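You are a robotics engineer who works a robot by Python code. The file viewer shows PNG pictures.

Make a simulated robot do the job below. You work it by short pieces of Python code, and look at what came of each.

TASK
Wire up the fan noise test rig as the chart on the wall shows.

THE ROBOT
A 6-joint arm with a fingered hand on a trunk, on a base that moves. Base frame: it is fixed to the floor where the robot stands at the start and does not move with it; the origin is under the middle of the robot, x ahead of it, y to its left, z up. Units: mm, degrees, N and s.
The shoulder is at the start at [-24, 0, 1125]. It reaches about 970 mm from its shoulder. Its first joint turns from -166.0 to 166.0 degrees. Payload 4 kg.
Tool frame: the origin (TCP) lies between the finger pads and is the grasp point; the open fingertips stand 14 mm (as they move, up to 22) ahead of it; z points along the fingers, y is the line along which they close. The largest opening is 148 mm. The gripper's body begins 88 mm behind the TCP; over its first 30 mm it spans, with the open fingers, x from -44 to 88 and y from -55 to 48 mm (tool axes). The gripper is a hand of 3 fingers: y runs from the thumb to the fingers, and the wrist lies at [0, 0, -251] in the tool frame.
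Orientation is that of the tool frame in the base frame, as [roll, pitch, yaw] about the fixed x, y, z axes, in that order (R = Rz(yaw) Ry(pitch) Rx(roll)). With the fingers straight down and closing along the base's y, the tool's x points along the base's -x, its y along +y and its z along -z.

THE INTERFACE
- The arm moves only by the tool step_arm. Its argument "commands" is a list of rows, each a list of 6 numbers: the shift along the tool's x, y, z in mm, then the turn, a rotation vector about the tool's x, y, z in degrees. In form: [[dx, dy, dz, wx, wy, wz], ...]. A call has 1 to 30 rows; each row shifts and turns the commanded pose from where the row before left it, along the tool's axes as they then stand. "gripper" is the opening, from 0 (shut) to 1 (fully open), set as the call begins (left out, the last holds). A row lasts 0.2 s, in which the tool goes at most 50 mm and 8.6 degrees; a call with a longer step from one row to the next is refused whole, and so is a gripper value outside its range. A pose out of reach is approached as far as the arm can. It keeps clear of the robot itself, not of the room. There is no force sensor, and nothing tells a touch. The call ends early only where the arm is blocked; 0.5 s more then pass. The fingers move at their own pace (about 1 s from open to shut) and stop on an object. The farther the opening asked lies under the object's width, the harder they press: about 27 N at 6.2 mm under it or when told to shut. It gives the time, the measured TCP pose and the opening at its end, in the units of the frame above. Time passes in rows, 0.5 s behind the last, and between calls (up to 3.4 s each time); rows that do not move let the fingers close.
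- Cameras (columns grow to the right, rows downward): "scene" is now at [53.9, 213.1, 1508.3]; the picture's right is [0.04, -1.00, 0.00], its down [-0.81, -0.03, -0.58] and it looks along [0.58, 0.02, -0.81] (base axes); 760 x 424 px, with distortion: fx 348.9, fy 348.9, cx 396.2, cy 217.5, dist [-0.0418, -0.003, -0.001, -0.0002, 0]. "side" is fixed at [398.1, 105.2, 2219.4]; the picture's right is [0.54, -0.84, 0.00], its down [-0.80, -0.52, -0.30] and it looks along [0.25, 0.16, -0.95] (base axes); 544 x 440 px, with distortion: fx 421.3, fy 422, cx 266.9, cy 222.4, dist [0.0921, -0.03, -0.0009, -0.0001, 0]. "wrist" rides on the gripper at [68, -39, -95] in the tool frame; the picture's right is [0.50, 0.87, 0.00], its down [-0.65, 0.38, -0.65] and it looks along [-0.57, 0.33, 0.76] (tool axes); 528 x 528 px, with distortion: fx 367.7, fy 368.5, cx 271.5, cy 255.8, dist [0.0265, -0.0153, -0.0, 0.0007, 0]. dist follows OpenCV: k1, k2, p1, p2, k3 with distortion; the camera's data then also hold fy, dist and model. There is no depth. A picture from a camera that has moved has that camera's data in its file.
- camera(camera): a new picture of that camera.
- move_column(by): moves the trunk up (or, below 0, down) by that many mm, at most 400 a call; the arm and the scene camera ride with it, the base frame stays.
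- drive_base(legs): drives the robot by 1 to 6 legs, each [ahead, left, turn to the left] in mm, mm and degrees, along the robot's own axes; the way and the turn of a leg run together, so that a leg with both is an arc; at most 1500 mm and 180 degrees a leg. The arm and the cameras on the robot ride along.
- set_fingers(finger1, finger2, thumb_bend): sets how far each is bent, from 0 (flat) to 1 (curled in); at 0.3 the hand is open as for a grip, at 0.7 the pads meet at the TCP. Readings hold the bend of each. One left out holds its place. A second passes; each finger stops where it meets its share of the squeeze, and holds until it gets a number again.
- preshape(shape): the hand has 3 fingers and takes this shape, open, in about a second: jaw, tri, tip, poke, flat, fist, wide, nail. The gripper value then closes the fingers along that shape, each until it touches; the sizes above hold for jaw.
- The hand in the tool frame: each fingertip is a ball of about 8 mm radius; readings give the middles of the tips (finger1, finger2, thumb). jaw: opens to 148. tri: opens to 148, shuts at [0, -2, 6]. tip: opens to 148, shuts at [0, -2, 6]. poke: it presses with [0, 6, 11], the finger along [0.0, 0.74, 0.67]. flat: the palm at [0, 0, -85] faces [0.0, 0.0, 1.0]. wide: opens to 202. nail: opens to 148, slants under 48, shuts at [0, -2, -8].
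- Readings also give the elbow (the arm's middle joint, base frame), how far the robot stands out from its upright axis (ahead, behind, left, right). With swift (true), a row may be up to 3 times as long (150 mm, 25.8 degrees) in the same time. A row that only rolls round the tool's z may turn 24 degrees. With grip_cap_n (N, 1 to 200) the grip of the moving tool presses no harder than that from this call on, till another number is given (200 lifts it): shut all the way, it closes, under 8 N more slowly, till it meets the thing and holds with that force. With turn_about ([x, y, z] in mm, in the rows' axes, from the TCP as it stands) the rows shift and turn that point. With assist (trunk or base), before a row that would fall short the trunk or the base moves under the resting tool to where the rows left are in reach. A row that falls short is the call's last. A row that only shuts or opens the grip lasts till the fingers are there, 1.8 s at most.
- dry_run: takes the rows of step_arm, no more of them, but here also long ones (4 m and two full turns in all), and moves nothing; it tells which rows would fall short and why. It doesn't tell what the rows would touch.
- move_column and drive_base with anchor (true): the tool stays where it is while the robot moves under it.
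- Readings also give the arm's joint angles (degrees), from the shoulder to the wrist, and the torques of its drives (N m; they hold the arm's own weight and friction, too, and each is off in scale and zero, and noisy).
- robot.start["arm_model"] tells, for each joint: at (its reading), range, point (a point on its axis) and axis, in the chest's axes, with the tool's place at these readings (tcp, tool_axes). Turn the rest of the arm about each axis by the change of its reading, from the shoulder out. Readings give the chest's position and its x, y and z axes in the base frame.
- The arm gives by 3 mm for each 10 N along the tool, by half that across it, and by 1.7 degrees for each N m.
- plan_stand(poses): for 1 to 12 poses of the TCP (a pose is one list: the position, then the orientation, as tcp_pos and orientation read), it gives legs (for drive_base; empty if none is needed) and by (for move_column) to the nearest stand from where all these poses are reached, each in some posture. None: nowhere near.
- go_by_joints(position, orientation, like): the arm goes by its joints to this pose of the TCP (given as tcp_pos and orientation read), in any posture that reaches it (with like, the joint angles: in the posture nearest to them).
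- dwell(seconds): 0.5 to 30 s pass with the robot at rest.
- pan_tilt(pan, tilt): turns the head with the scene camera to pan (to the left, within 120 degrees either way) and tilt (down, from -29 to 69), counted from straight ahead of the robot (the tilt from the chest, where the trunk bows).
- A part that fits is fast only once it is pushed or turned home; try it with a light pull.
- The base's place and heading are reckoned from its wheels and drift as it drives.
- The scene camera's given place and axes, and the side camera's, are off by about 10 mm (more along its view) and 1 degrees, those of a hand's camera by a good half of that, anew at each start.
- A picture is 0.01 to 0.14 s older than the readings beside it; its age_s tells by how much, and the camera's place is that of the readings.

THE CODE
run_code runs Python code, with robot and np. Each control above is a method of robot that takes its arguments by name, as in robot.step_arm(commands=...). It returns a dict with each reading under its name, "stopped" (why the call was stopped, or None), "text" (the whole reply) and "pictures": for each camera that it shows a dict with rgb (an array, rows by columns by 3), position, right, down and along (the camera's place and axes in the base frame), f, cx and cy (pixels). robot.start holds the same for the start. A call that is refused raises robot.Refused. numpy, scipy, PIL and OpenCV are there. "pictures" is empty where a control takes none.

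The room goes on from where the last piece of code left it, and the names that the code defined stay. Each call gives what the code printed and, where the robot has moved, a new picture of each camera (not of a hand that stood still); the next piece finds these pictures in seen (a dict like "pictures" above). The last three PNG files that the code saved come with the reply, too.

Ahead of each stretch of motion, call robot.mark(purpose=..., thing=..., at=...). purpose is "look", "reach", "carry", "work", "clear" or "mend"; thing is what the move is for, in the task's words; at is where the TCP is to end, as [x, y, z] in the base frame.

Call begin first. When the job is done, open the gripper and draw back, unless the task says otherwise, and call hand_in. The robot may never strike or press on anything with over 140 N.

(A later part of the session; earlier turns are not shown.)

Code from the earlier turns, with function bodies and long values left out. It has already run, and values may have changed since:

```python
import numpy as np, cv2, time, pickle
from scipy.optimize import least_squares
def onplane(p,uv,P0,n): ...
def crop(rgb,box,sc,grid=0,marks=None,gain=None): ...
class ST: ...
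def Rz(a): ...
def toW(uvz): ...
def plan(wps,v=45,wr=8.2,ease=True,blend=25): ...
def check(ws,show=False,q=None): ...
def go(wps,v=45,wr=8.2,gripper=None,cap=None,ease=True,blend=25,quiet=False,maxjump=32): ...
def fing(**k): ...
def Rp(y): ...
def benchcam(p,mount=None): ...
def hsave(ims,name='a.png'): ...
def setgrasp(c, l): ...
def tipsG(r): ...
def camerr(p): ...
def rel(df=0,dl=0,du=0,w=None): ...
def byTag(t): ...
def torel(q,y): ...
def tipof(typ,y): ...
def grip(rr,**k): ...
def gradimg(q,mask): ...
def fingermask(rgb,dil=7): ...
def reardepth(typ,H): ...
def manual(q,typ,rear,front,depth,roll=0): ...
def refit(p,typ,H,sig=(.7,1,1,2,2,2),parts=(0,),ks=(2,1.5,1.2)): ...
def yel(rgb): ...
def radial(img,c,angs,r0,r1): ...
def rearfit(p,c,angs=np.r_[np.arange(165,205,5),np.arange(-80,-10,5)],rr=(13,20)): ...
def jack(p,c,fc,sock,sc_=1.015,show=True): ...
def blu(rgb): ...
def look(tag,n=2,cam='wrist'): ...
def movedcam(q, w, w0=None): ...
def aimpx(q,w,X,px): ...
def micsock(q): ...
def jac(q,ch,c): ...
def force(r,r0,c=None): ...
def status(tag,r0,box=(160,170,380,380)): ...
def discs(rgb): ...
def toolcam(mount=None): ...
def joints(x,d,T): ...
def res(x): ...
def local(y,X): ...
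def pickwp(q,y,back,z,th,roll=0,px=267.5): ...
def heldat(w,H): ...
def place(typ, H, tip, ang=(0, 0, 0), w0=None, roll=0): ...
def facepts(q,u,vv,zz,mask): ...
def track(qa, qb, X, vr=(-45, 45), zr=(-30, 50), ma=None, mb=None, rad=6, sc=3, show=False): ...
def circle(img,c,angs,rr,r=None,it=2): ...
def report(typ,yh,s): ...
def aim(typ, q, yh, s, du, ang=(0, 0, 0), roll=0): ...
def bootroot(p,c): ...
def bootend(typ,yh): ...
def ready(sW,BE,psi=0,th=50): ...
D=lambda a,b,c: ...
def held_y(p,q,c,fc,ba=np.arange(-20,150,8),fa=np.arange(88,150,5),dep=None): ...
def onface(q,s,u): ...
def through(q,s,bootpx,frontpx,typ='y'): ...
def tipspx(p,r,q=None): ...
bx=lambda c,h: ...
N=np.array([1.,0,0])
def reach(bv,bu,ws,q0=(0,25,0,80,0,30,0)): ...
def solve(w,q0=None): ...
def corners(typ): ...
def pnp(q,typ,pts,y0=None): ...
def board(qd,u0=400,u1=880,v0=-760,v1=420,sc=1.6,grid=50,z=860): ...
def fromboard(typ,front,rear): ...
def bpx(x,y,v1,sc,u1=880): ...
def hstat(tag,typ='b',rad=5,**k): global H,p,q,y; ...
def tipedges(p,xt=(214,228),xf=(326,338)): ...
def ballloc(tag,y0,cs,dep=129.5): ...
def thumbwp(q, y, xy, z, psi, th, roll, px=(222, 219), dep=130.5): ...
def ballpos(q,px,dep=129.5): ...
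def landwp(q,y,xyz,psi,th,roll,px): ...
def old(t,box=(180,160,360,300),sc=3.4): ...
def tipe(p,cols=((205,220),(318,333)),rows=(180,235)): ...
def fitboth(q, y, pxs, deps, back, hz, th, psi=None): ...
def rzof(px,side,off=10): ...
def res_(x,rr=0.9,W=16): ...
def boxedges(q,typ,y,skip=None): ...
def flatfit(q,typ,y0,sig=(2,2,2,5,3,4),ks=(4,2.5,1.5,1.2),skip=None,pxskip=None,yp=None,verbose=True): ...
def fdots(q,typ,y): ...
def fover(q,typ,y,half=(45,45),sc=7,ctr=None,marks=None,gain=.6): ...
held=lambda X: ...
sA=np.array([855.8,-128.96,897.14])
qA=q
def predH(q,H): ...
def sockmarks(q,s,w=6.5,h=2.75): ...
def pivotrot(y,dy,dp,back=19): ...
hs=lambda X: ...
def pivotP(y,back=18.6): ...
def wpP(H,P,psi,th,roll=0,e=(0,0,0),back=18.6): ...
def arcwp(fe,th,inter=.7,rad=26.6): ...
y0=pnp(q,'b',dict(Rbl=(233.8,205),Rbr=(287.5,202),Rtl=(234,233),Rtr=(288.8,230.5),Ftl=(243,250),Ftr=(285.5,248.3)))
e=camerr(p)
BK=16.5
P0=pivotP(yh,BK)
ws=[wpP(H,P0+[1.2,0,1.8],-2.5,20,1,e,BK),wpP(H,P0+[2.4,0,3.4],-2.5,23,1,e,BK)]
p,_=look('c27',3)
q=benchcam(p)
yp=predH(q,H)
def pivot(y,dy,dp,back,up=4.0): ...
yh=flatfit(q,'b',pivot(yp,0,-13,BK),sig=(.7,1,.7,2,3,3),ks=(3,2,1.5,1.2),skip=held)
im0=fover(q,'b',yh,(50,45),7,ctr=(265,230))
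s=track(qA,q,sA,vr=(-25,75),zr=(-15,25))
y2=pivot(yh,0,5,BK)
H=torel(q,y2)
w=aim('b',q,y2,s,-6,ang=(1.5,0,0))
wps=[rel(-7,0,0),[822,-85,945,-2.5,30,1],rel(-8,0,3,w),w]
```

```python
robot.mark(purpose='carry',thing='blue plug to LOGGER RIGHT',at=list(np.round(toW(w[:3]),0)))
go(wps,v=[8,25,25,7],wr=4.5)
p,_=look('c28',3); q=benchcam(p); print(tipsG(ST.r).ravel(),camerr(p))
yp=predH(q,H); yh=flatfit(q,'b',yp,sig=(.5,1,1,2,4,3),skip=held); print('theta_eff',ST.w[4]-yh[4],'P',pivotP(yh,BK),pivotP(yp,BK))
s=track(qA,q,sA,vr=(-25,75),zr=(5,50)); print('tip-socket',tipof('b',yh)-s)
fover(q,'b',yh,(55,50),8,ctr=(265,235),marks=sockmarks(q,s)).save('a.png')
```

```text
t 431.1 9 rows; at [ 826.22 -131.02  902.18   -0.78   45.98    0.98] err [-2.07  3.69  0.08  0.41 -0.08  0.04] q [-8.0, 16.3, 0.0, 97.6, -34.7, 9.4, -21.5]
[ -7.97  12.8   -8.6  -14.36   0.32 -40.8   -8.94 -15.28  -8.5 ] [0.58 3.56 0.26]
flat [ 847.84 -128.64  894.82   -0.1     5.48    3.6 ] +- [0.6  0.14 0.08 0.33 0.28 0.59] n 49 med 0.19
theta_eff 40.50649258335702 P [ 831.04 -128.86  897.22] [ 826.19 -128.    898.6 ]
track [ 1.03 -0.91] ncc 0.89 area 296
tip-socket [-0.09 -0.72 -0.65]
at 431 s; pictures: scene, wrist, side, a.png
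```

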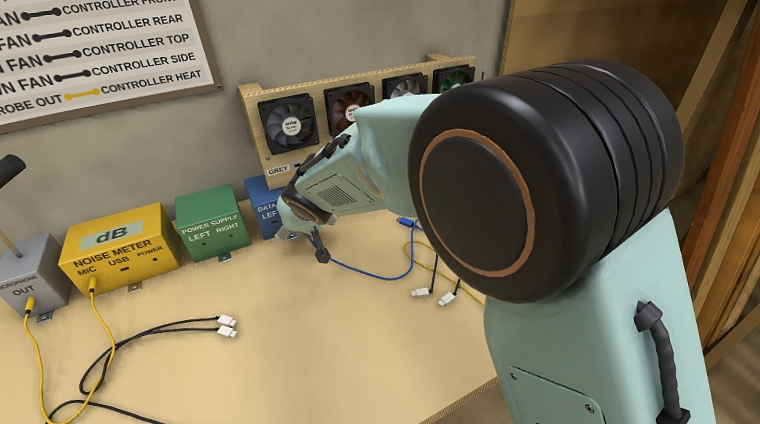

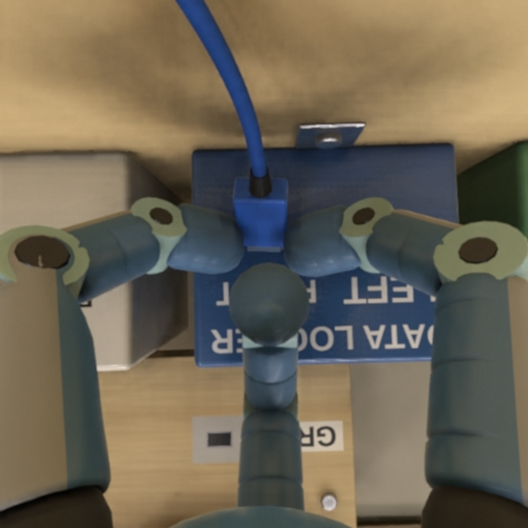

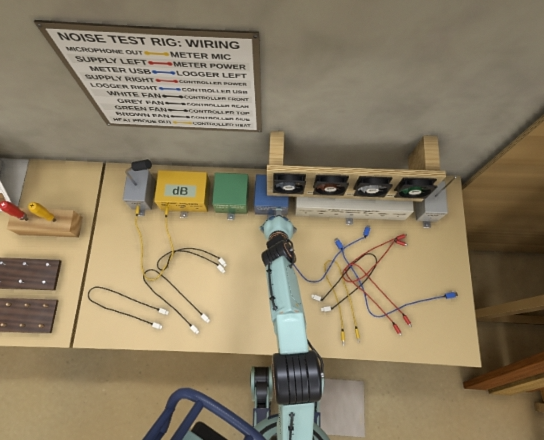

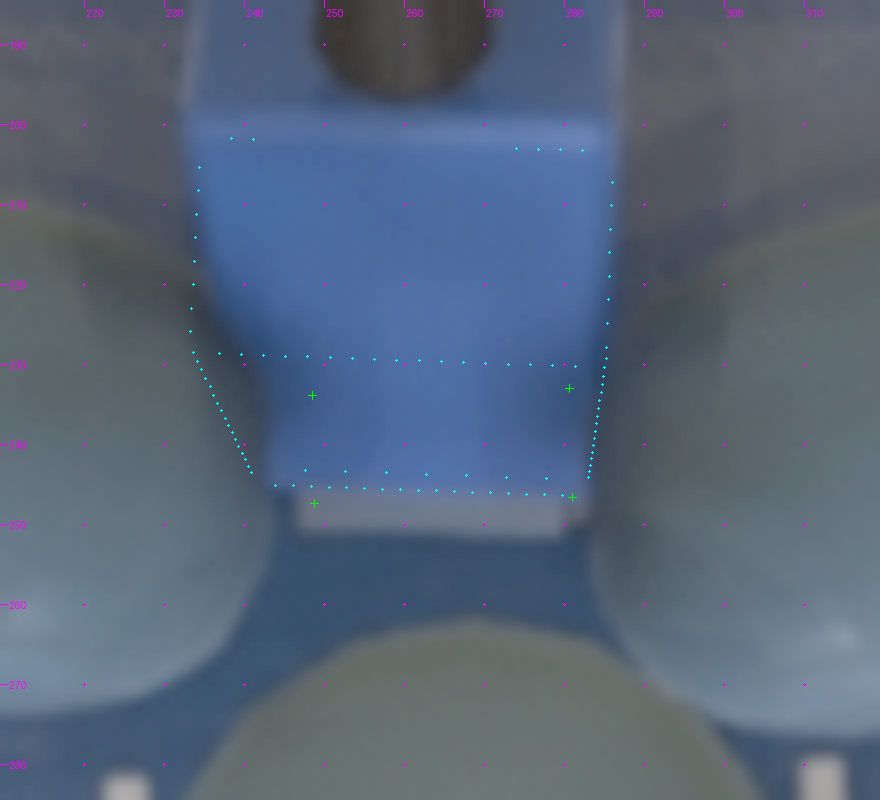

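```python
y0=pnp(q,'b',dict(Rbl=(234.5,177.5),Rbr=(287,178.5),Rtl=(232.5,200),Rtr=(286.5,201.5),Ftl=(242,245.3),Ftr=(283,246.5)))
yh=flatfit(q,'b',y0,sig=(2,2,2,3,4,3),ks=(2,1.5,1.2),skip=lambda X:X[0]>-17 and X[0]<-1.5); print('theta_eff',ST.w[4]-yh[4],'tip-socket',tipof('b',yh)-s)
for px in [(216,245),(312,247)]:
    X=ballpos(q,px,119); print(X,(X-yh[:3])@Rp(yh))
fover(q,'b',yh,(55,55),8,ctr=(262,222),marks=sockmarks(q,s)).save('a.png')
```

```text
pnp [ 845.42 -128.36  895.42   -0.23   24.2     3.35] rms 0.62
flat [ 840.42 -128.64  896.06   -1.3    23.3     3.55] +- [0.46 0.19 0.27 0.46 0.6  0.6 ] n 57 med 0.14
theta_eff 22.679097248468846 tip-socket [-8.13 -0.88  2.96]
[ 826.6  -143.16  900.13] [-10.78 -14.24   9.97]
[ 826.77 -112.14  901.56] [-10.7   16.82   9.58]
at 431 s; pictures: a.png
```

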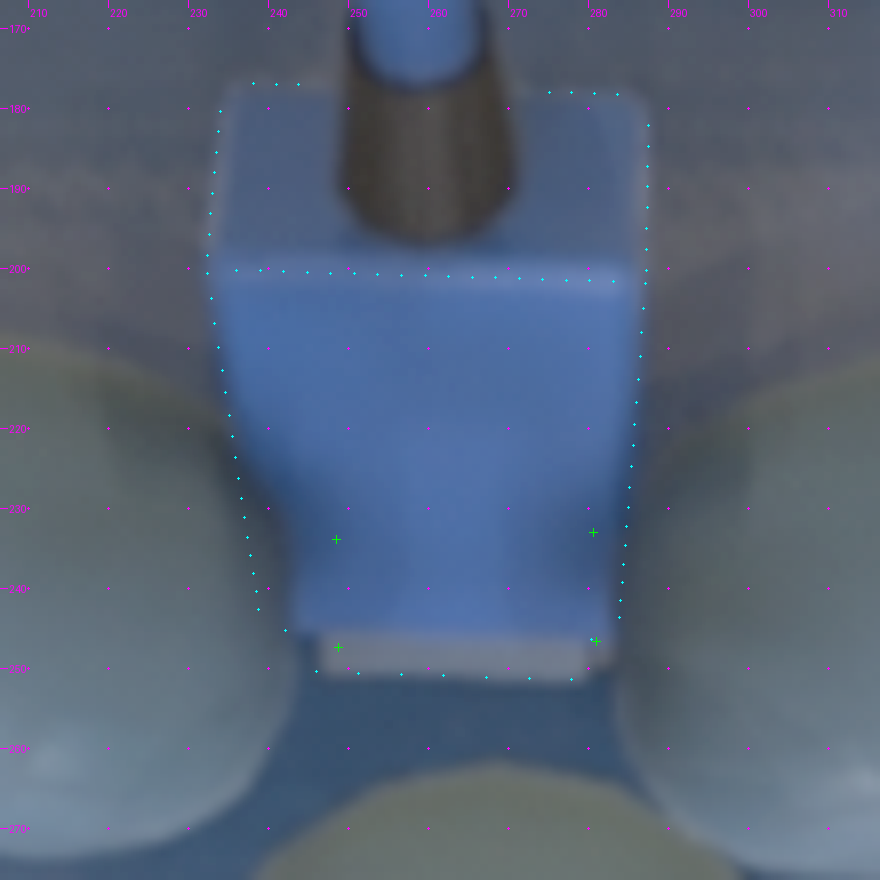

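```python
robot.mark(purpose='mend',thing='blue plug',at=list(np.round(toW([775,-140,872]),0)))
go([[805,-133,886,8,38,0],[775,-140,873,38,33,0]],v=22,wr=7)
p,_=look('c29',1); im0=crop(p['rgb'],(180,130,360,300),4,grid=20,gain=.6)
go([rel(-4,0,8)],v=8,gripper=(2*22.5-16)/148,cap=200)
p,_=look('c30',2); q=benchcam(p); print(tipsG(ST.r).ravel())
hsave([im0,crop(p['rgb'],(180,130,360,300),4,grid=20,gain=.6)],'a.png')
```

```text
t 433.0 8 rows; at [ 775. -140.  873.   38.   33.    0.] err [-1.61  2.48  0.36  0.17 -0.19  0.15] q [2.1, 18.4, 0.0, 93.3, 38.4, 36.5, -129.0]
t 434.2 3 rows; at [ 771.85 -142.46  881.     38.     33.      0.  ] err [-1.8   2.85  0.26  0.17 -0.19  0.15] q [2.4, 17.4, 0.0, 93.4, 37.9, 37.2, -128.5]
[-11.19  18.82  -8.9   13.09   0.87 -14.5  -11.36 -19.88  -8.4 ]
at 434 s; pictures: scene, wrist, side, a.png
```

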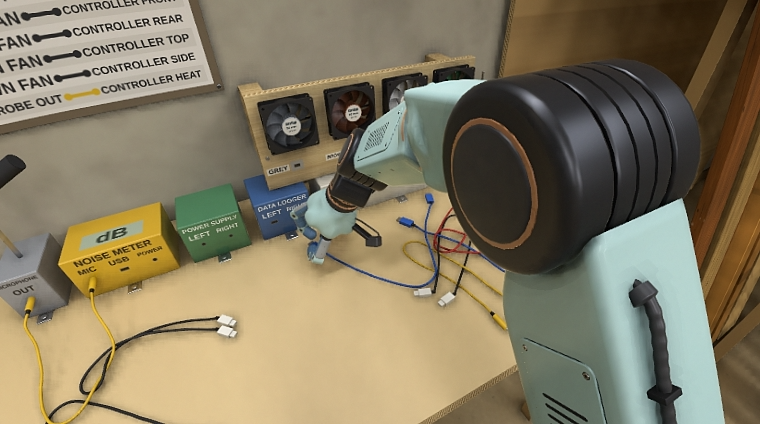

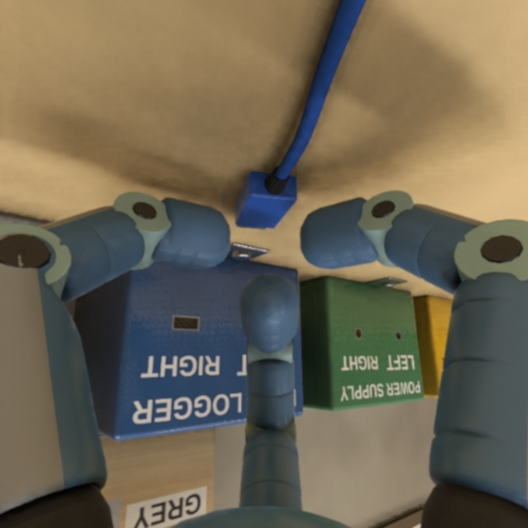

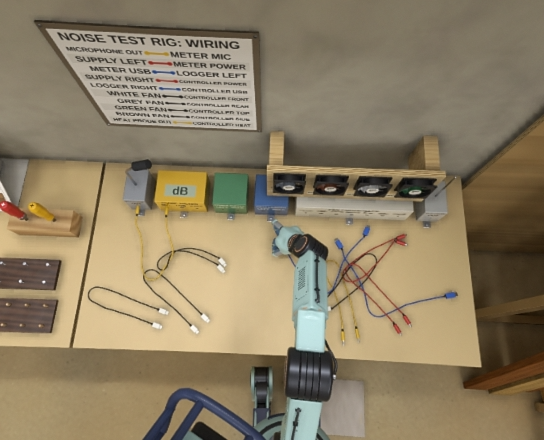

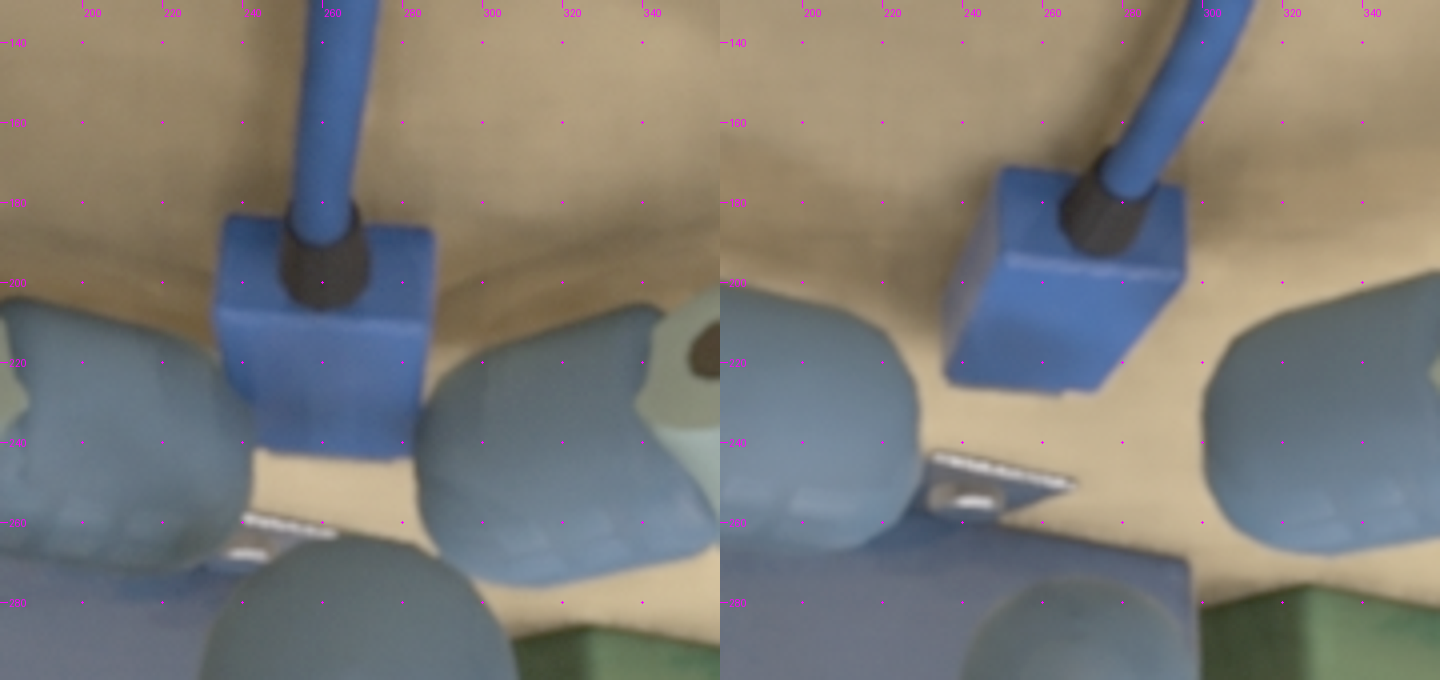

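```python
y0=pnp(q,'b',dict(Rbl=(249.5,171),Rbr=(296,176),Rtl=(249.5,193.5),Rtr=(296,198.5),Ftl=(236,225),Ftr=(274,227)))
y0[4:]=0; y1=flatfit(q,'b',y0,sig=(3,3,3,4,.5,1)); 
im0=fover(q,'b',y1,sc=5)
def fitboth(q,y,pxs,deps,back,hz,th,psi=None):
    # waypoint with both balls hz above the plug's underside, centred on the plug 'back' behind its front
    R=Rz(y[3]); z0=y[2]-4.45
    def f(x):
        w=np.r_[x[:4],th,x[4]]; qq=movedcam(q,w); A=[(ballpos(qq,px,d)-[y[0],y[1],z0])@R for px,d in zip(pxs,deps)]
        return [(A[0][0]+A[1][0])/2+back,A[0][1]+A[1][1],A[0][2]-hz,A[1][2]-hz,(A[0][0]-A[1][0]) if psi is None else x[3]-psi]
    x=least_squares(f,np.r_[ST.w[:4],ST.w[5]]).x; return np.r_[x[:4],th,x[4]]
NPX=[(206.5,237),(328.5,236)]
# check of the convention on the last good landing
q15=benchcam(byTag('c15')['pics']['wrist']); y15=np.r_[807.52,-117.51,861.03,54.84,0,0]
print([(ballpos(q15,px,117)-y15[:3]+[0,0,4.45])@Rz(y15[3]) for px in [(208,240),(329,241)]])
g=fitboth(q,y1,NPX,[117,117],25.3,7.0,35); print(g)
robot.mark(purpose='reach',thing='blue plug',at=list(np.round(toW(g[:3]),0)))
go([rel(0,0,8,g),g],v=[12,5],wr=6,cap=16)
p,_=look('c31',2); q=benchcam(p); print(tipsG(ST.r).ravel(),camerr(p),tipe(p))
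y2=flatfit(q,'b',y1,sig=(3,3,3,4,.5,1),ks=(7,4,2.5,1.5))
print([(ballpos(q,px,117)-y2[:3]+[0,0,4.45])@Rz(y2[3]) for px in NPX])
hsave([im0,fover(q,'b',y2,(80,50),6,ctr=(267,235))],'a.png')
```

```text
pnp [ 794.67 -126.03  858.64   23.29    0.43   -0.1 ] rms 0.57
flat [ 791.29 -128.91  860.66   22.57    0.03   -0.37] +- [0.38 0.25 0.21 0.27 0.31 0.6 ] n 74 med 0.07
[array([-20.57, -19.23,   9.35]), array([-20.46,  19.24,   9.83])]
[ 771.98 -141.54  866.44   22.38   35.     -0.24]
t 435.9 6 rows; at [ 771.98 -141.54  866.44   22.38   35.     -0.24] err [-1.8   1.54  2.78  0.47  0.11 -0.15] q [-0.8, 15.3, 0.0, 100.3, 34.9, 22.8, -112.6]
[-11.19  18.82  -8.9   21.73   0.04  -9.9  -10.47 -19.13  -9.1 ] [-1.13  1.9   0.85] [210.7 209.1]
flat [ 773.36 -135.88  867.34   24.44    3.76    0.64] +- [0.4  0.17 0.11 0.27 0.23 0.64] n 69 med 0.21
[array([ -7.32, -20.95,   0.84]), array([-6.26, 17.83,  0.65])]
at 436 s; pictures: scene, wrist, side, a.png
```

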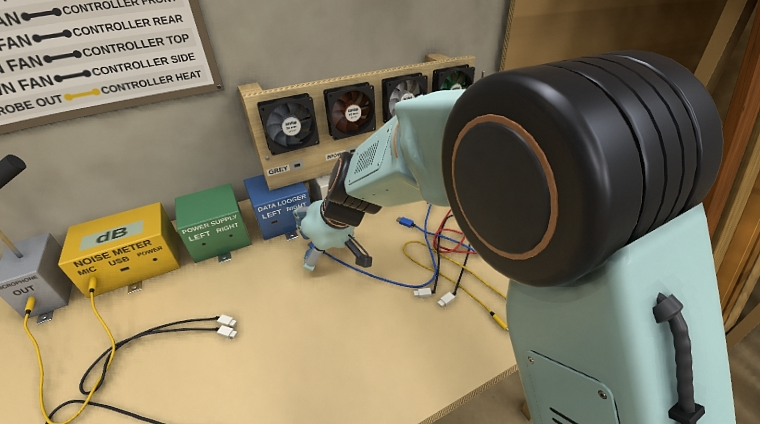

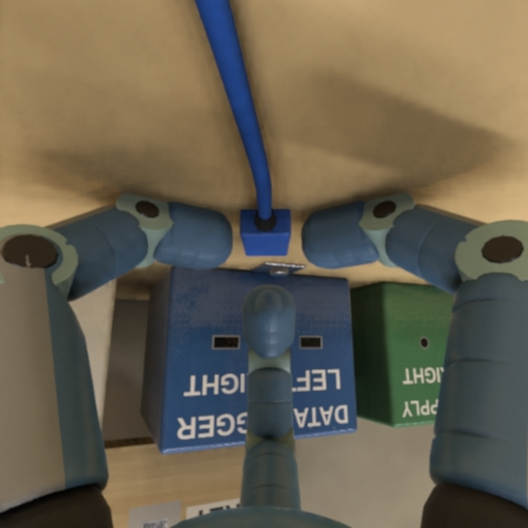

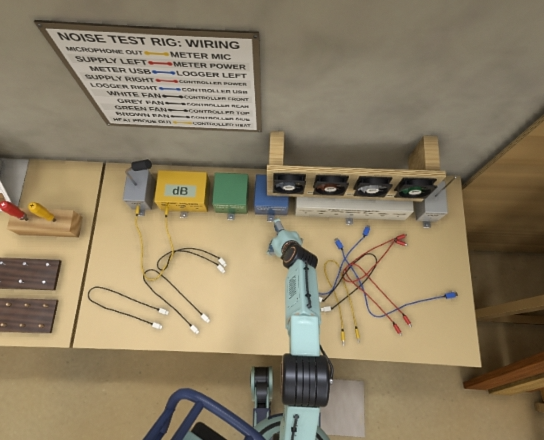

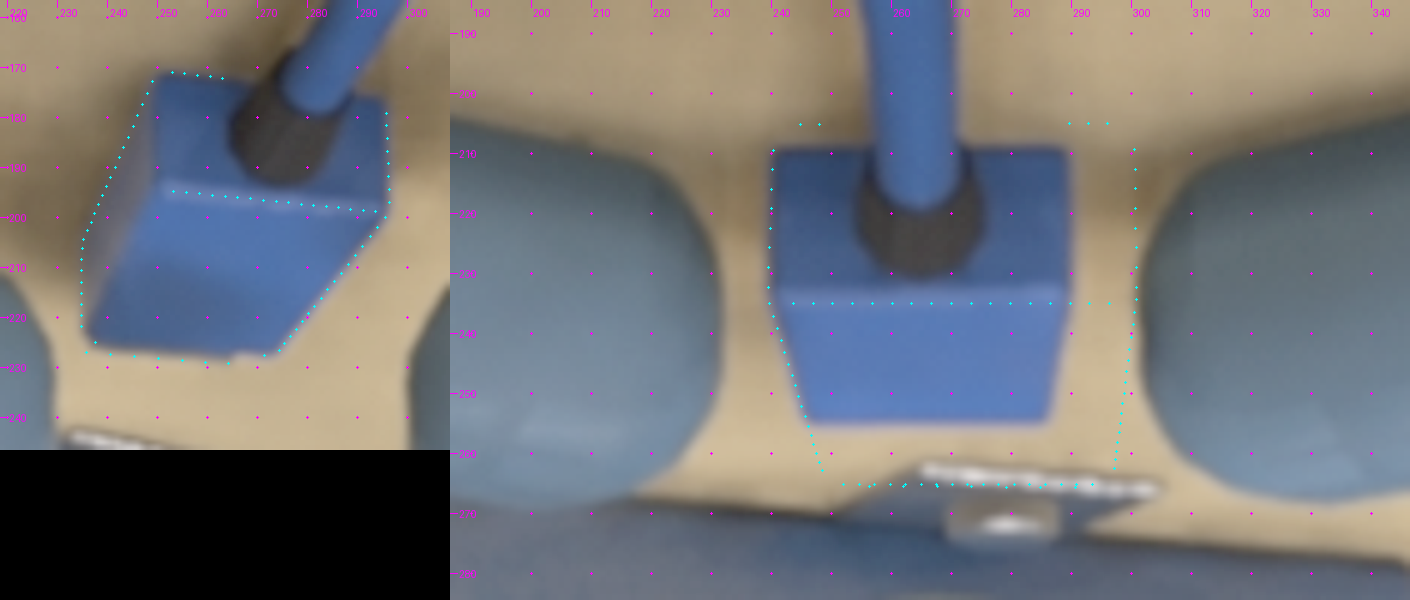

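```python
y0=pnp(q,'b',dict(Rbl=(240.3,209),Rbr=(290,209),Rtl=(240,234.5),Rtr=(290.3,234.5),Ftl=(245.5,255),Ftr=(286.5,255))); y0[4:]=0
y2=flatfit(q,'b',y0,sig=(3,3,3,4,.5,1),ks=(2.5,1.5,1.2))
A=[(ballpos(q,px,117)-y2[:3]+[0,0,4.45])@Rz(y2[3]) for px in [(207,239),(327,238)]]; print(A)
if -26.5<(A[0][0]+A[1][0])/2<-21:
    grip(14.5,grip_cap_n=16)
    p,_=look('c32',1); ims=[crop(p['rgb'],(200,175,340,305),4.4,grid=10,gain=.6)]; print(ST.r['width'],camerr(p))
    robot.mark(purpose='carry',thing='blue plug',at=list(np.round(toW(rel(0,0,12)[:3]),0)))
    go([rel(0,0,14)],v=7)
    p,_=look('c33',2); ims.append(crop(p['rgb'],(200,175,340,305),4.4,grid=10,gain=.6)); print(ST.r['width'],tipsG(ST.r).ravel(),camerr(p))
    hsave(ims,'a.png')
```

```text
pnp [ 794.47 -129.89  858.15   22.49   -0.71    0.05] rms 0.29
flat [ 792.38 -130.74  858.93   22.63   -0.61   -0.2 ] +- [0.39 0.17 0.11 0.21 0.2  0.44] n 90 med 0.08
[array([-26.04, -18.43,   9.86]), array([-26.2 ,  19.73,   9.67])]
t 436.6 [ -7.97  14.99  -7.9   13.7    0.52  -9.9   -8.7  -14.26  -9.  ]
18.4 [0.4  2.51 1.55]
t 438.1 4 rows; at [ 771.98 -141.54  880.44   22.38   35.     -0.24] err [-2.34  3.89  0.3   0.12 -0.    0.04] q [-0.8, 14.3, 0.0, 99.7, 32.6, 24.1, -109.8]
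15.4 [ -8.43  13.99  -7.3   11.4    0.35 -10.8   -8.3  -14.38  -7.5 ] [0.28 2.69 1.65]
at 438 s; pictures: scene, wrist, side, a.png
```

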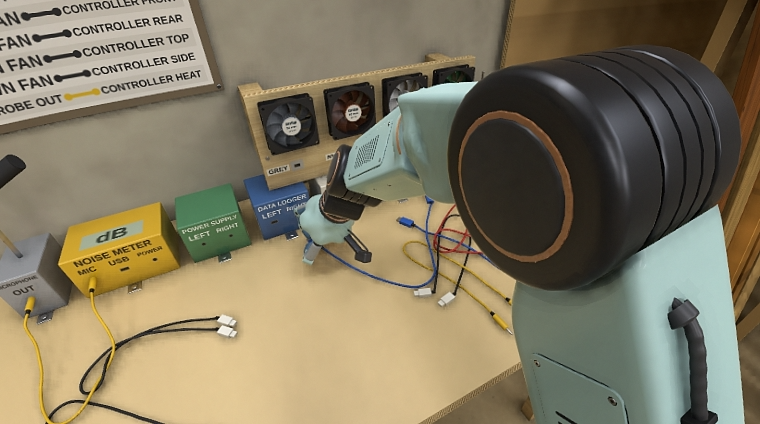

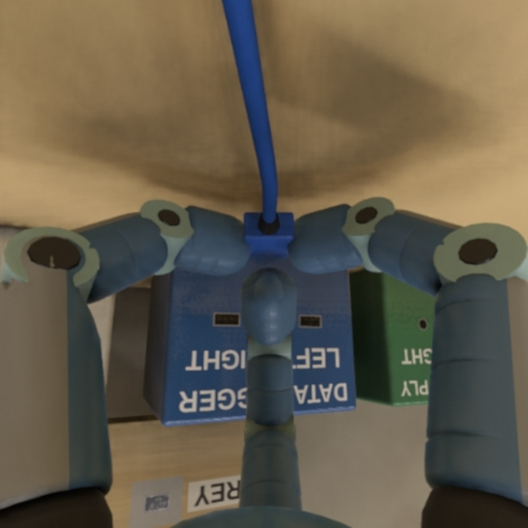

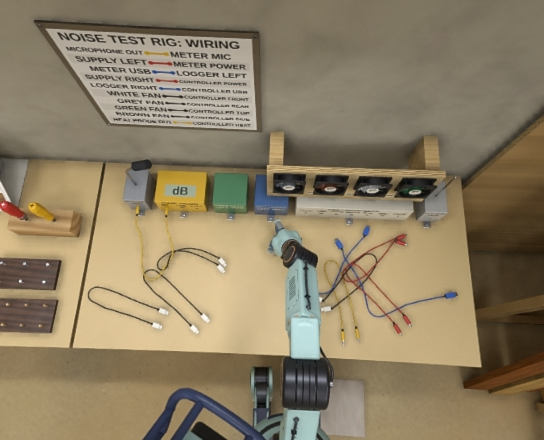

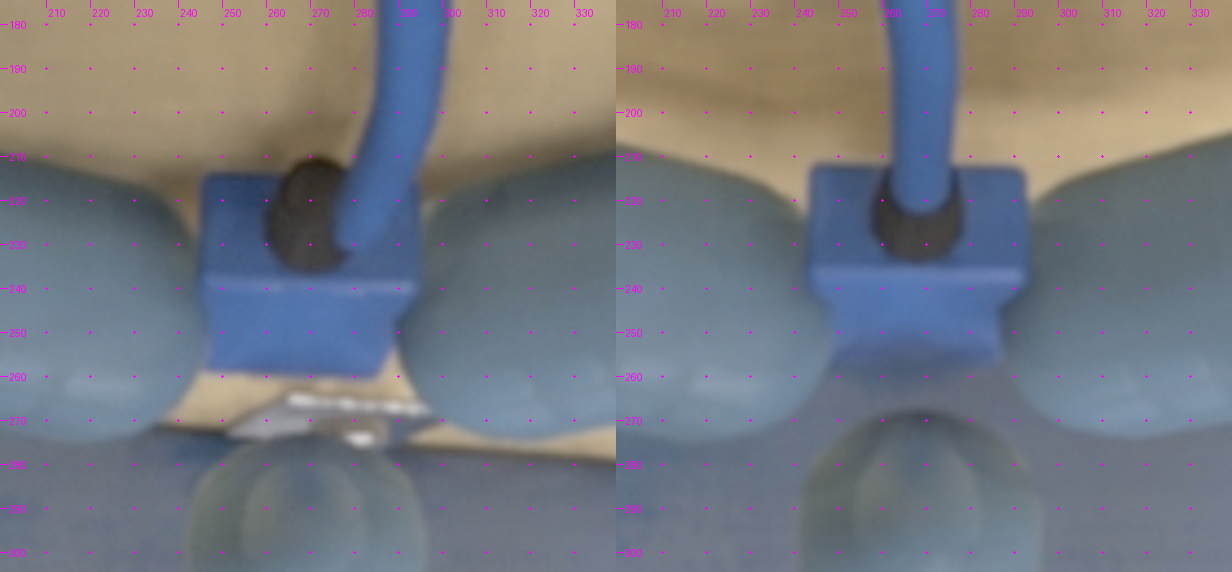

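```python
q=benchcam(p)
y0=pnp(q,'b',dict(Rbl=(243.5,211.5),Rbr=(292.5,212.3),Rtl=(243.3,237),Rtr=(293,237.3),Ftl=(248,258),Ftr=(287.5,258)))
y0[4]=0
hs2=lambda X: -26.5<X[0]<-3
yh=flatfit(q,'b',y0,sig=(3,3,3,3,1.5,2),ks=(2,1.5,1.2),skip=hs2); H=torel(q,yh); im0=fover(q,'b',yh,sc=7); BK=24
s=track(qA,q,sA,vr=(-25,75),zr=(-15,50)); qD=q; sD=s
w=aim('b',q,yh,s,-8,ang=(0,1,0)); print(w)
fing(finger2=1.0)
robot.mark(purpose='carry',thing='blue plug to LOGGER RIGHT',at=list(np.round(toW(w[:3]),0)))
go([rel(-12,0,0,w),w],v=[14,7],wr=5,cap=200)
p,_=look('c34',3); q=benchcam(p); print(tipsG(ST.r).ravel(),camerr(p))
yp=predH(q,H)
hsave([im0,fover(q,'b',yp,(55,50),7,ctr=(265,235),marks=sockmarks(q,s))],'a.png')
```

```text
pnp [ 797.58 -127.9   873.58   21.82    0.23    0.44] rms 0.29
flat [ 796.46 -128.32  873.59   21.66   -0.35    0.56] +- [0.57 0.29 0.17 0.41 0.24 0.51] n 60 med 0.16
track [0.86 0.57] ncc 0.96 area 3233
[ 813.03 -131.19  903.76    0.9    36.32   -0.88]
bend [0.71, 0.86, 0.59] tips [ -8.43  13.99  -7.3   -6.21   0.24 -26.2   -8.3  -14.38  -7.5 ] gap 12.4 
t 441.7 8 rows; at [ 813.03 -131.19  903.76    0.9    36.32   -0.88] err [-1.58  2.99  0.54  0.19  0.1   0.09] q [-8.0, 16.9, 0.0, 91.7, -13.4, 23.2, -44.9]
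[ -8.43  13.99  -7.3  -20.62  -0.11 -44.9   -8.15 -13.31  -8.  ] [-1.4   2.62  1.37]
at 442 s; pictures: scene, wrist, side, a.png
```

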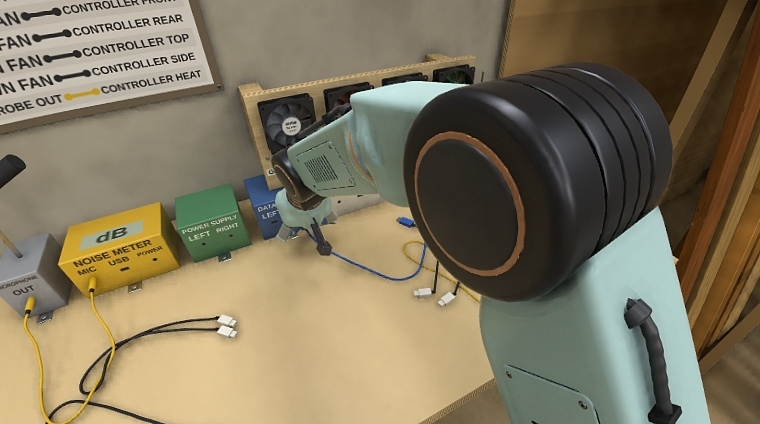

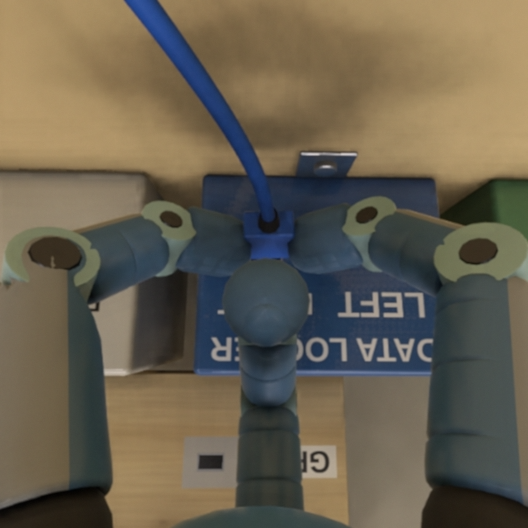

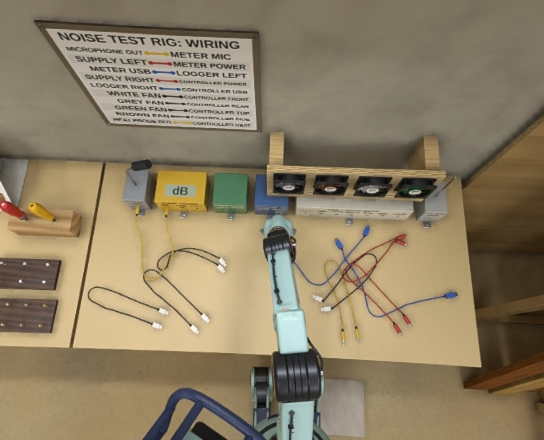

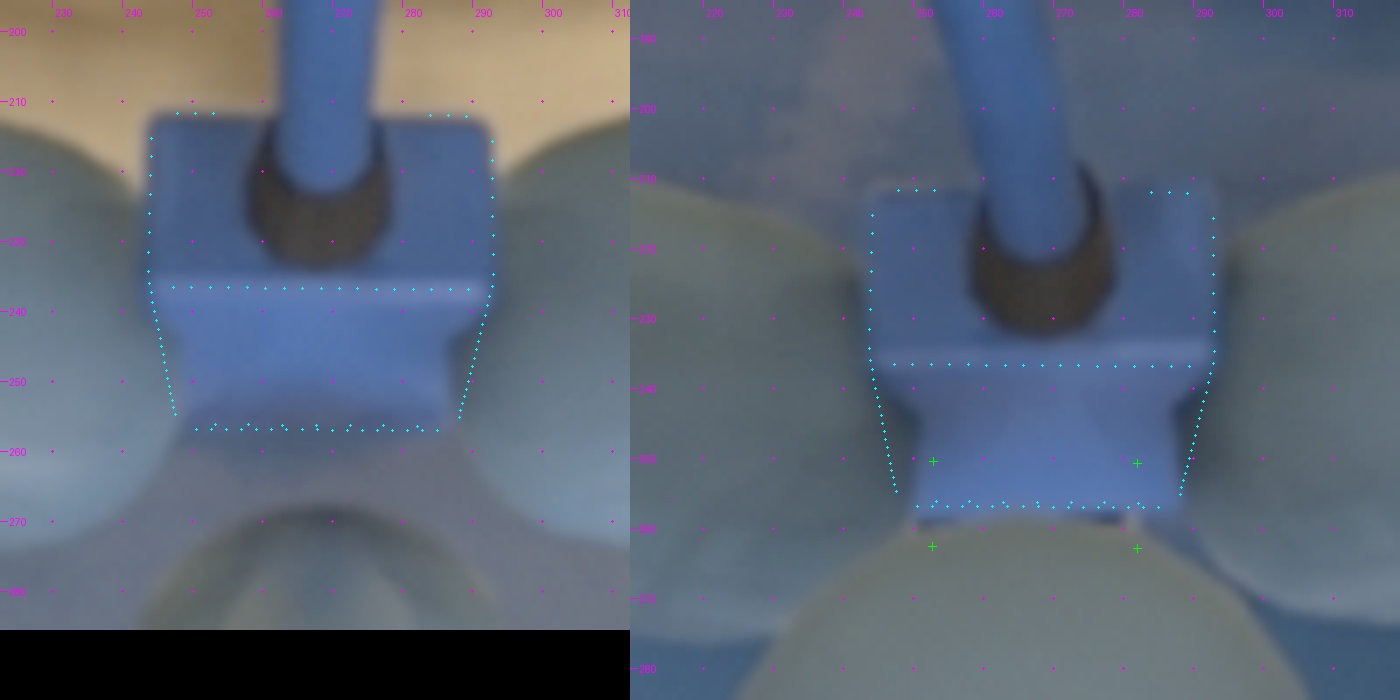

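```python
hs3=lambda X: -26.5<X[0]<-3 or (X[0]>-3 and abs(X[1])<3)
yh=flatfit(q,'b',pivot(yp,0,2,BK),sig=(.3,1,1,2,3,2),ks=(2.5,1.5,1.2),skip=hs3); H=torel(q,yh)
s=track(qD,q,sD,vr=(-25,75),zr=(5,50)); print('tip-socket',tipof('b',yh)-s, 'rim v',onplane(q,[(265.7,259)],s,N))
im0=fover(q,'b',yh,(55,50),7,ctr=(265,235),marks=sockmarks(q,s))
w=aim('b',q,yh,s+[0,0,-.2],-2,ang=(0,yh[4],0)); print(w)
go([w],v=4,wr=3)
p,_=look('c35',3); q=benchcam(p); print(tipsG(ST.r).ravel(),camerr(p))
yp=predH(q,H); yh=flatfit(q,'b',pivot(yp,0,.5,BK),sig=(.3,1,1,2,3,2),ks=(2.5,1.5,1.2),skip=hs3)
s=track(qD,q,sD,vr=(-25,75),zr=(5,50)); print('tip-socket',tipof('b',yh)-s)
hsave([im0,fover(q,'b',yh,(55,50),7,ctr=(265,235),marks=sockmarks(q,s))],'a.png')
```

```text
flat [ 838.25 -128.26  898.08   -0.17    3.16   -2.68] +- [0.3  0.19 0.11 0.42 0.24 0.54] n 53 med 0.20
track [-0.9  0.2] ncc 0.90 area 398
tip-socket [-9.66  0.71  0.59] rim v [[ 855.8  -128.83  898.81]]
[ 820.72 -132.3   903.07    1.29   36.44    1.73]
t 442.9 4 rows; at [ 820.72 -132.3   903.07    1.29   36.44    1.73] err [-1.16  3.39 -0.26  0.12 -0.05 -0.16] q [-6.6, 17.9, 0.0, 90.1, -5.1, 23.1, -52.2]
[ -8.43  13.99  -7.3  -20.62  -0.11 -44.9   -8.15 -13.31  -8.  ] [-1.09  2.83 -0.22]
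flat [ 845.96 -128.76  895.73    0.05    3.49   -0.2 ] +- [0.39 0.19 0.12 0.42 0.24 0.52] n 53 med 0.17
track [-0.73 -1.49] ncc 0.94 area 264
tip-socket [-1.96  0.07 -0.01]
at 443 s; pictures: scene, wrist, side, a.png
```

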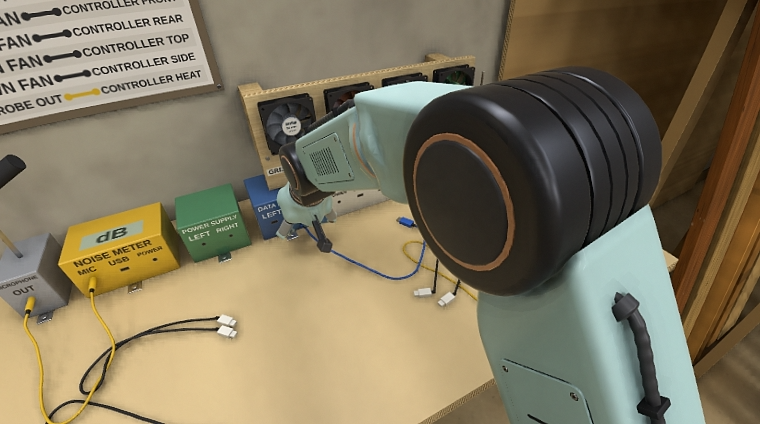

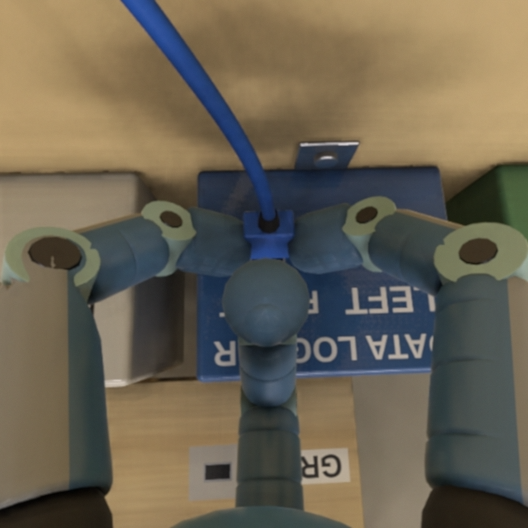

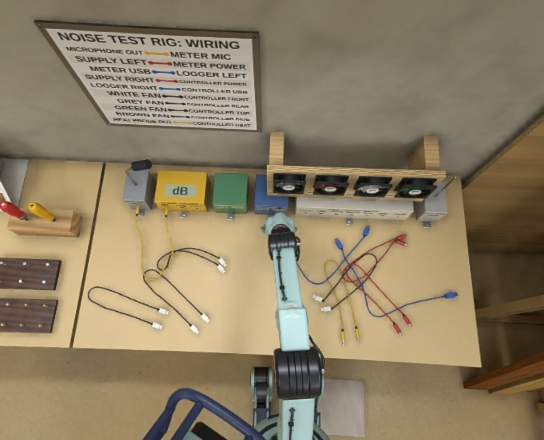

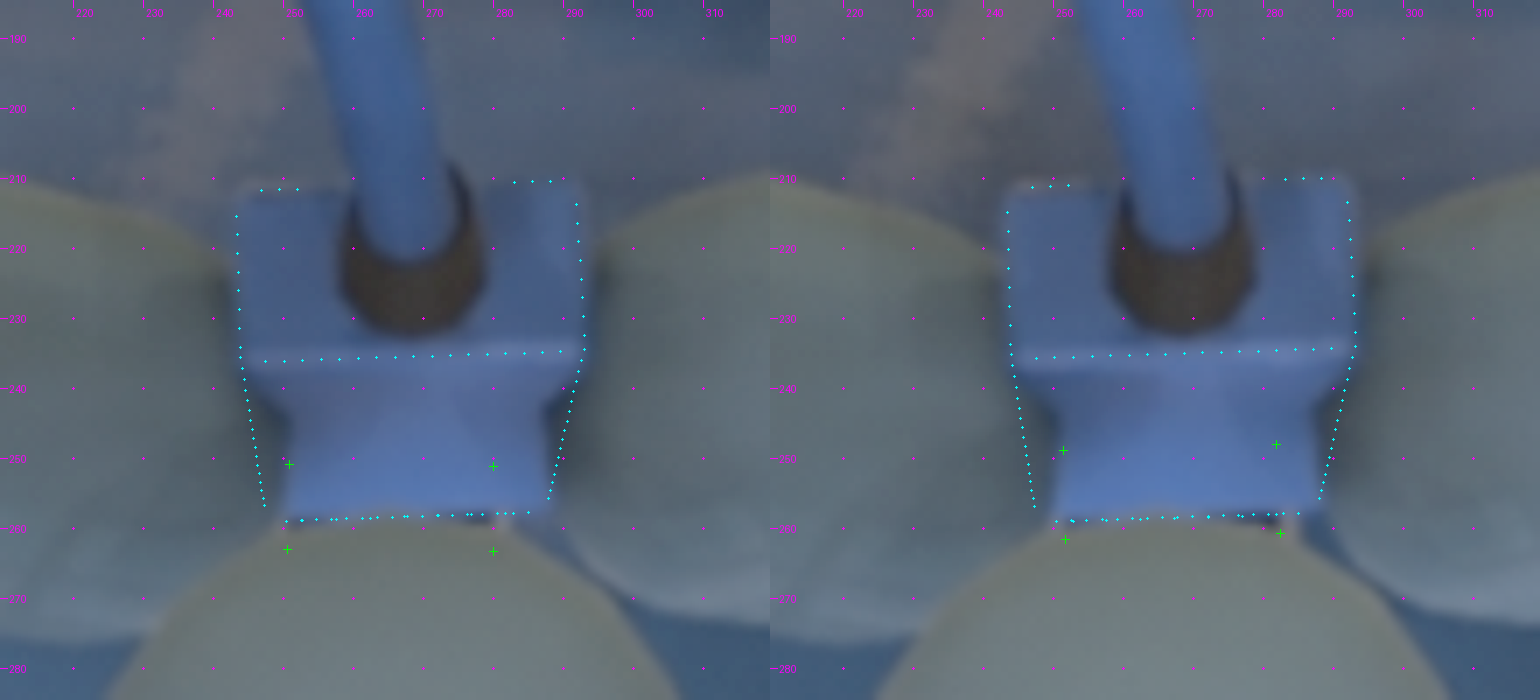

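```python
H=torel(q,yh); r0=ST.r
robot.mark(purpose='work',thing='blue plug into LOGGER RIGHT',at=list(np.round(toW(ST.w[:3]+[6,0,0]),0)))
w=ST.w.copy(); w[0]+=6
go([w],v=2.5)
def ins(tag,typ,qr,sr,vr=(-25,75),zr=(5,50),skip=None,dp=0):
    global p,q,yh,s,H
    p,_=look(tag,3); q=benchcam(p); yp=predH(q,H)
    yh=flatfit(q,typ,pivot(yp,0,dp,BK),sig=(1,1,1,2,3,2),ks=(3,2,1.5,1.2),skip=skip or hs3)
    s=track(qr,q,sr,vr=vr,zr=zr); print('tip-socket',tipof(typ,yh)-s,'slip',yh[:3]-yp[:3],'tips',tipsG(ST.r).ravel(),'camerr',camerr(p))
    return fover(q,typ,yh,(55,50),7,ctr=(265,235),marks=sockmarks(q,s))
ins('c36','b',qD,sD).save('a.png'); print(force(ST.r,r0)[0])
```

```text
t 444.2 4 rows; at [ 826.72 -132.3   903.07    1.29   36.44    1.73] err [-0.55  2.36  0.64  0.12 -0.05 -0.16] q [-6.5, 18.8, 0.0, 88.6, -4.7, 23.8, -52.7]
flat [ 851.31 -130.08  896.64   -0.07    2.36   -1.59] +- [0.6  0.2  0.16 0.42 0.25 0.51] n 53 med 0.14
track [-1.41 -0.58] ncc 0.94 area 271
tip-socket [ 3.41 -0.58 -0.16] slip [-2.26 -0.33 -0.24] tips [ -8.59  15.12  -8.   -20.62  -0.11 -44.9   -7.15 -13.19  -9.7 ] camerr [0.51 1.91 0.88]
[ 0.65 -0.2   1.22]
at 444 s; pictures: scene, wrist, side, a.png
```

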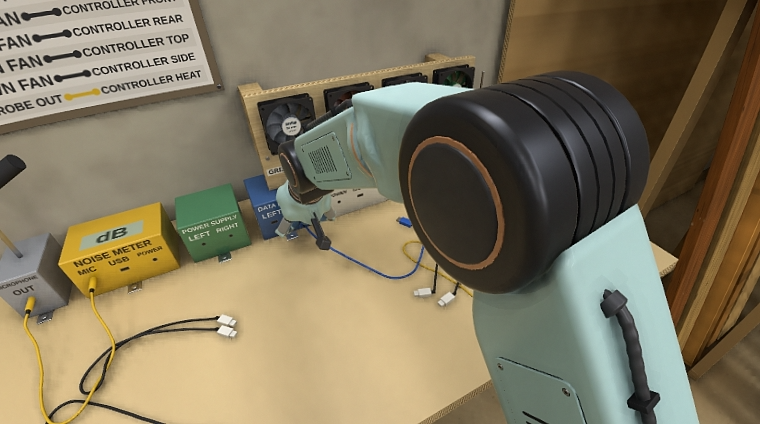

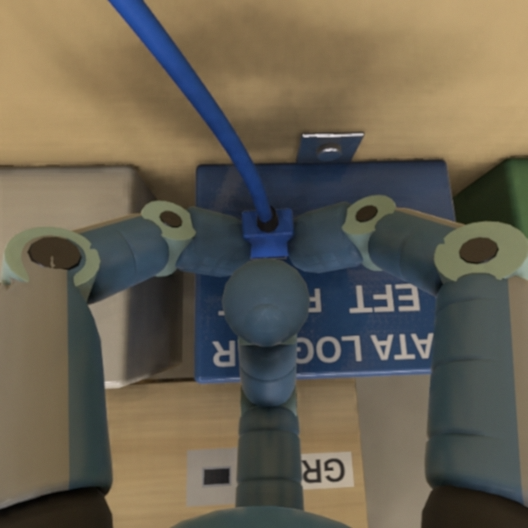

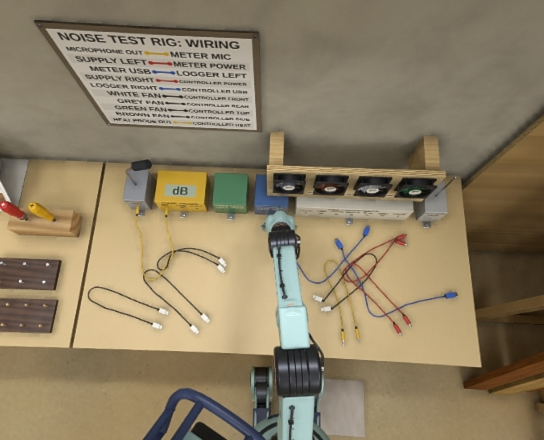

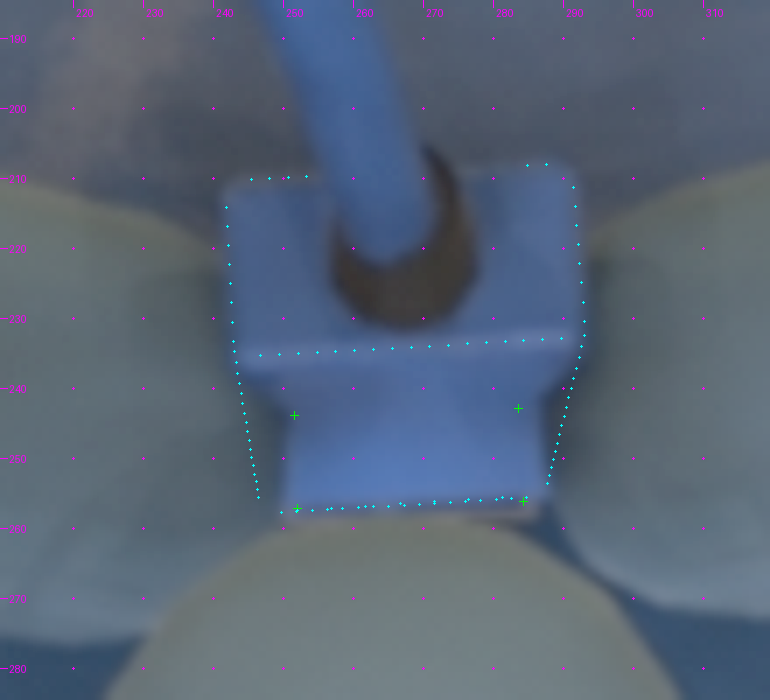

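```python
setgrasp([-8.3,0,-7],[0,1,0]); w=ST.w.copy(); print(w); H=torel(q,yh); yS=yh.copy()
w1=w.copy(); w1[0]+=1; w1[4]=41; w2=w.copy(); w2[0]+=5; w2[4]=44; w2[1]+=.3
go([w1,w2],v=2.5,wr=2.5)
p,_=look('c37',3); q=benchcam(p)
s=track(qD,q,sD,vr=(-25,75),zr=(5,50))
y0=np.r_[s-[1.5,0,0],0,0,0]
yh=flatfit(q,'b',y0,sig=(2,1,1,1,2,2),ks=(3,2,1.5,1.2),skip=hs3); print('front-socket',yh[:3]-s,'tips',tipsG(ST.r).ravel(),'camerr',camerr(p),force(ST.r,r0)[0])
fover(q,'b',yh,(55,50),8,ctr=(265,235),marks=sockmarks(q,s)).save('a.png')
```

```text
[ 829.49 -132.26  903.87    1.29   36.44    1.73]
t 445.5 5 rows; at [ 834.49 -131.96  903.87    1.29   44.      1.73] err [-2.41  2.05 -0.15  0.38 -0.29  0.1 ] q [-6.5, 17.3, 0.0, 94.7, -9.3, 11.9, -48.2]
track [-0.81 -0.95] ncc 0.94 area 227
flat [ 860.24 -128.41  895.69    1.29   -2.73    0.26] +- [2.67 0.24 0.29 0.85 0.4  0.71] n 25 med 0.20
front-socket [ 4.44  0.5  -1.08] tips [ -8.59  15.12  -8.   -20.62  -0.11 -44.9   -8.1  -14.03  -7.9 ] camerr [-0.7   1.31  0.94] [ 2.67  0.37 -0.38]
at 445 s; pictures: scene, wrist, side, a.png
```

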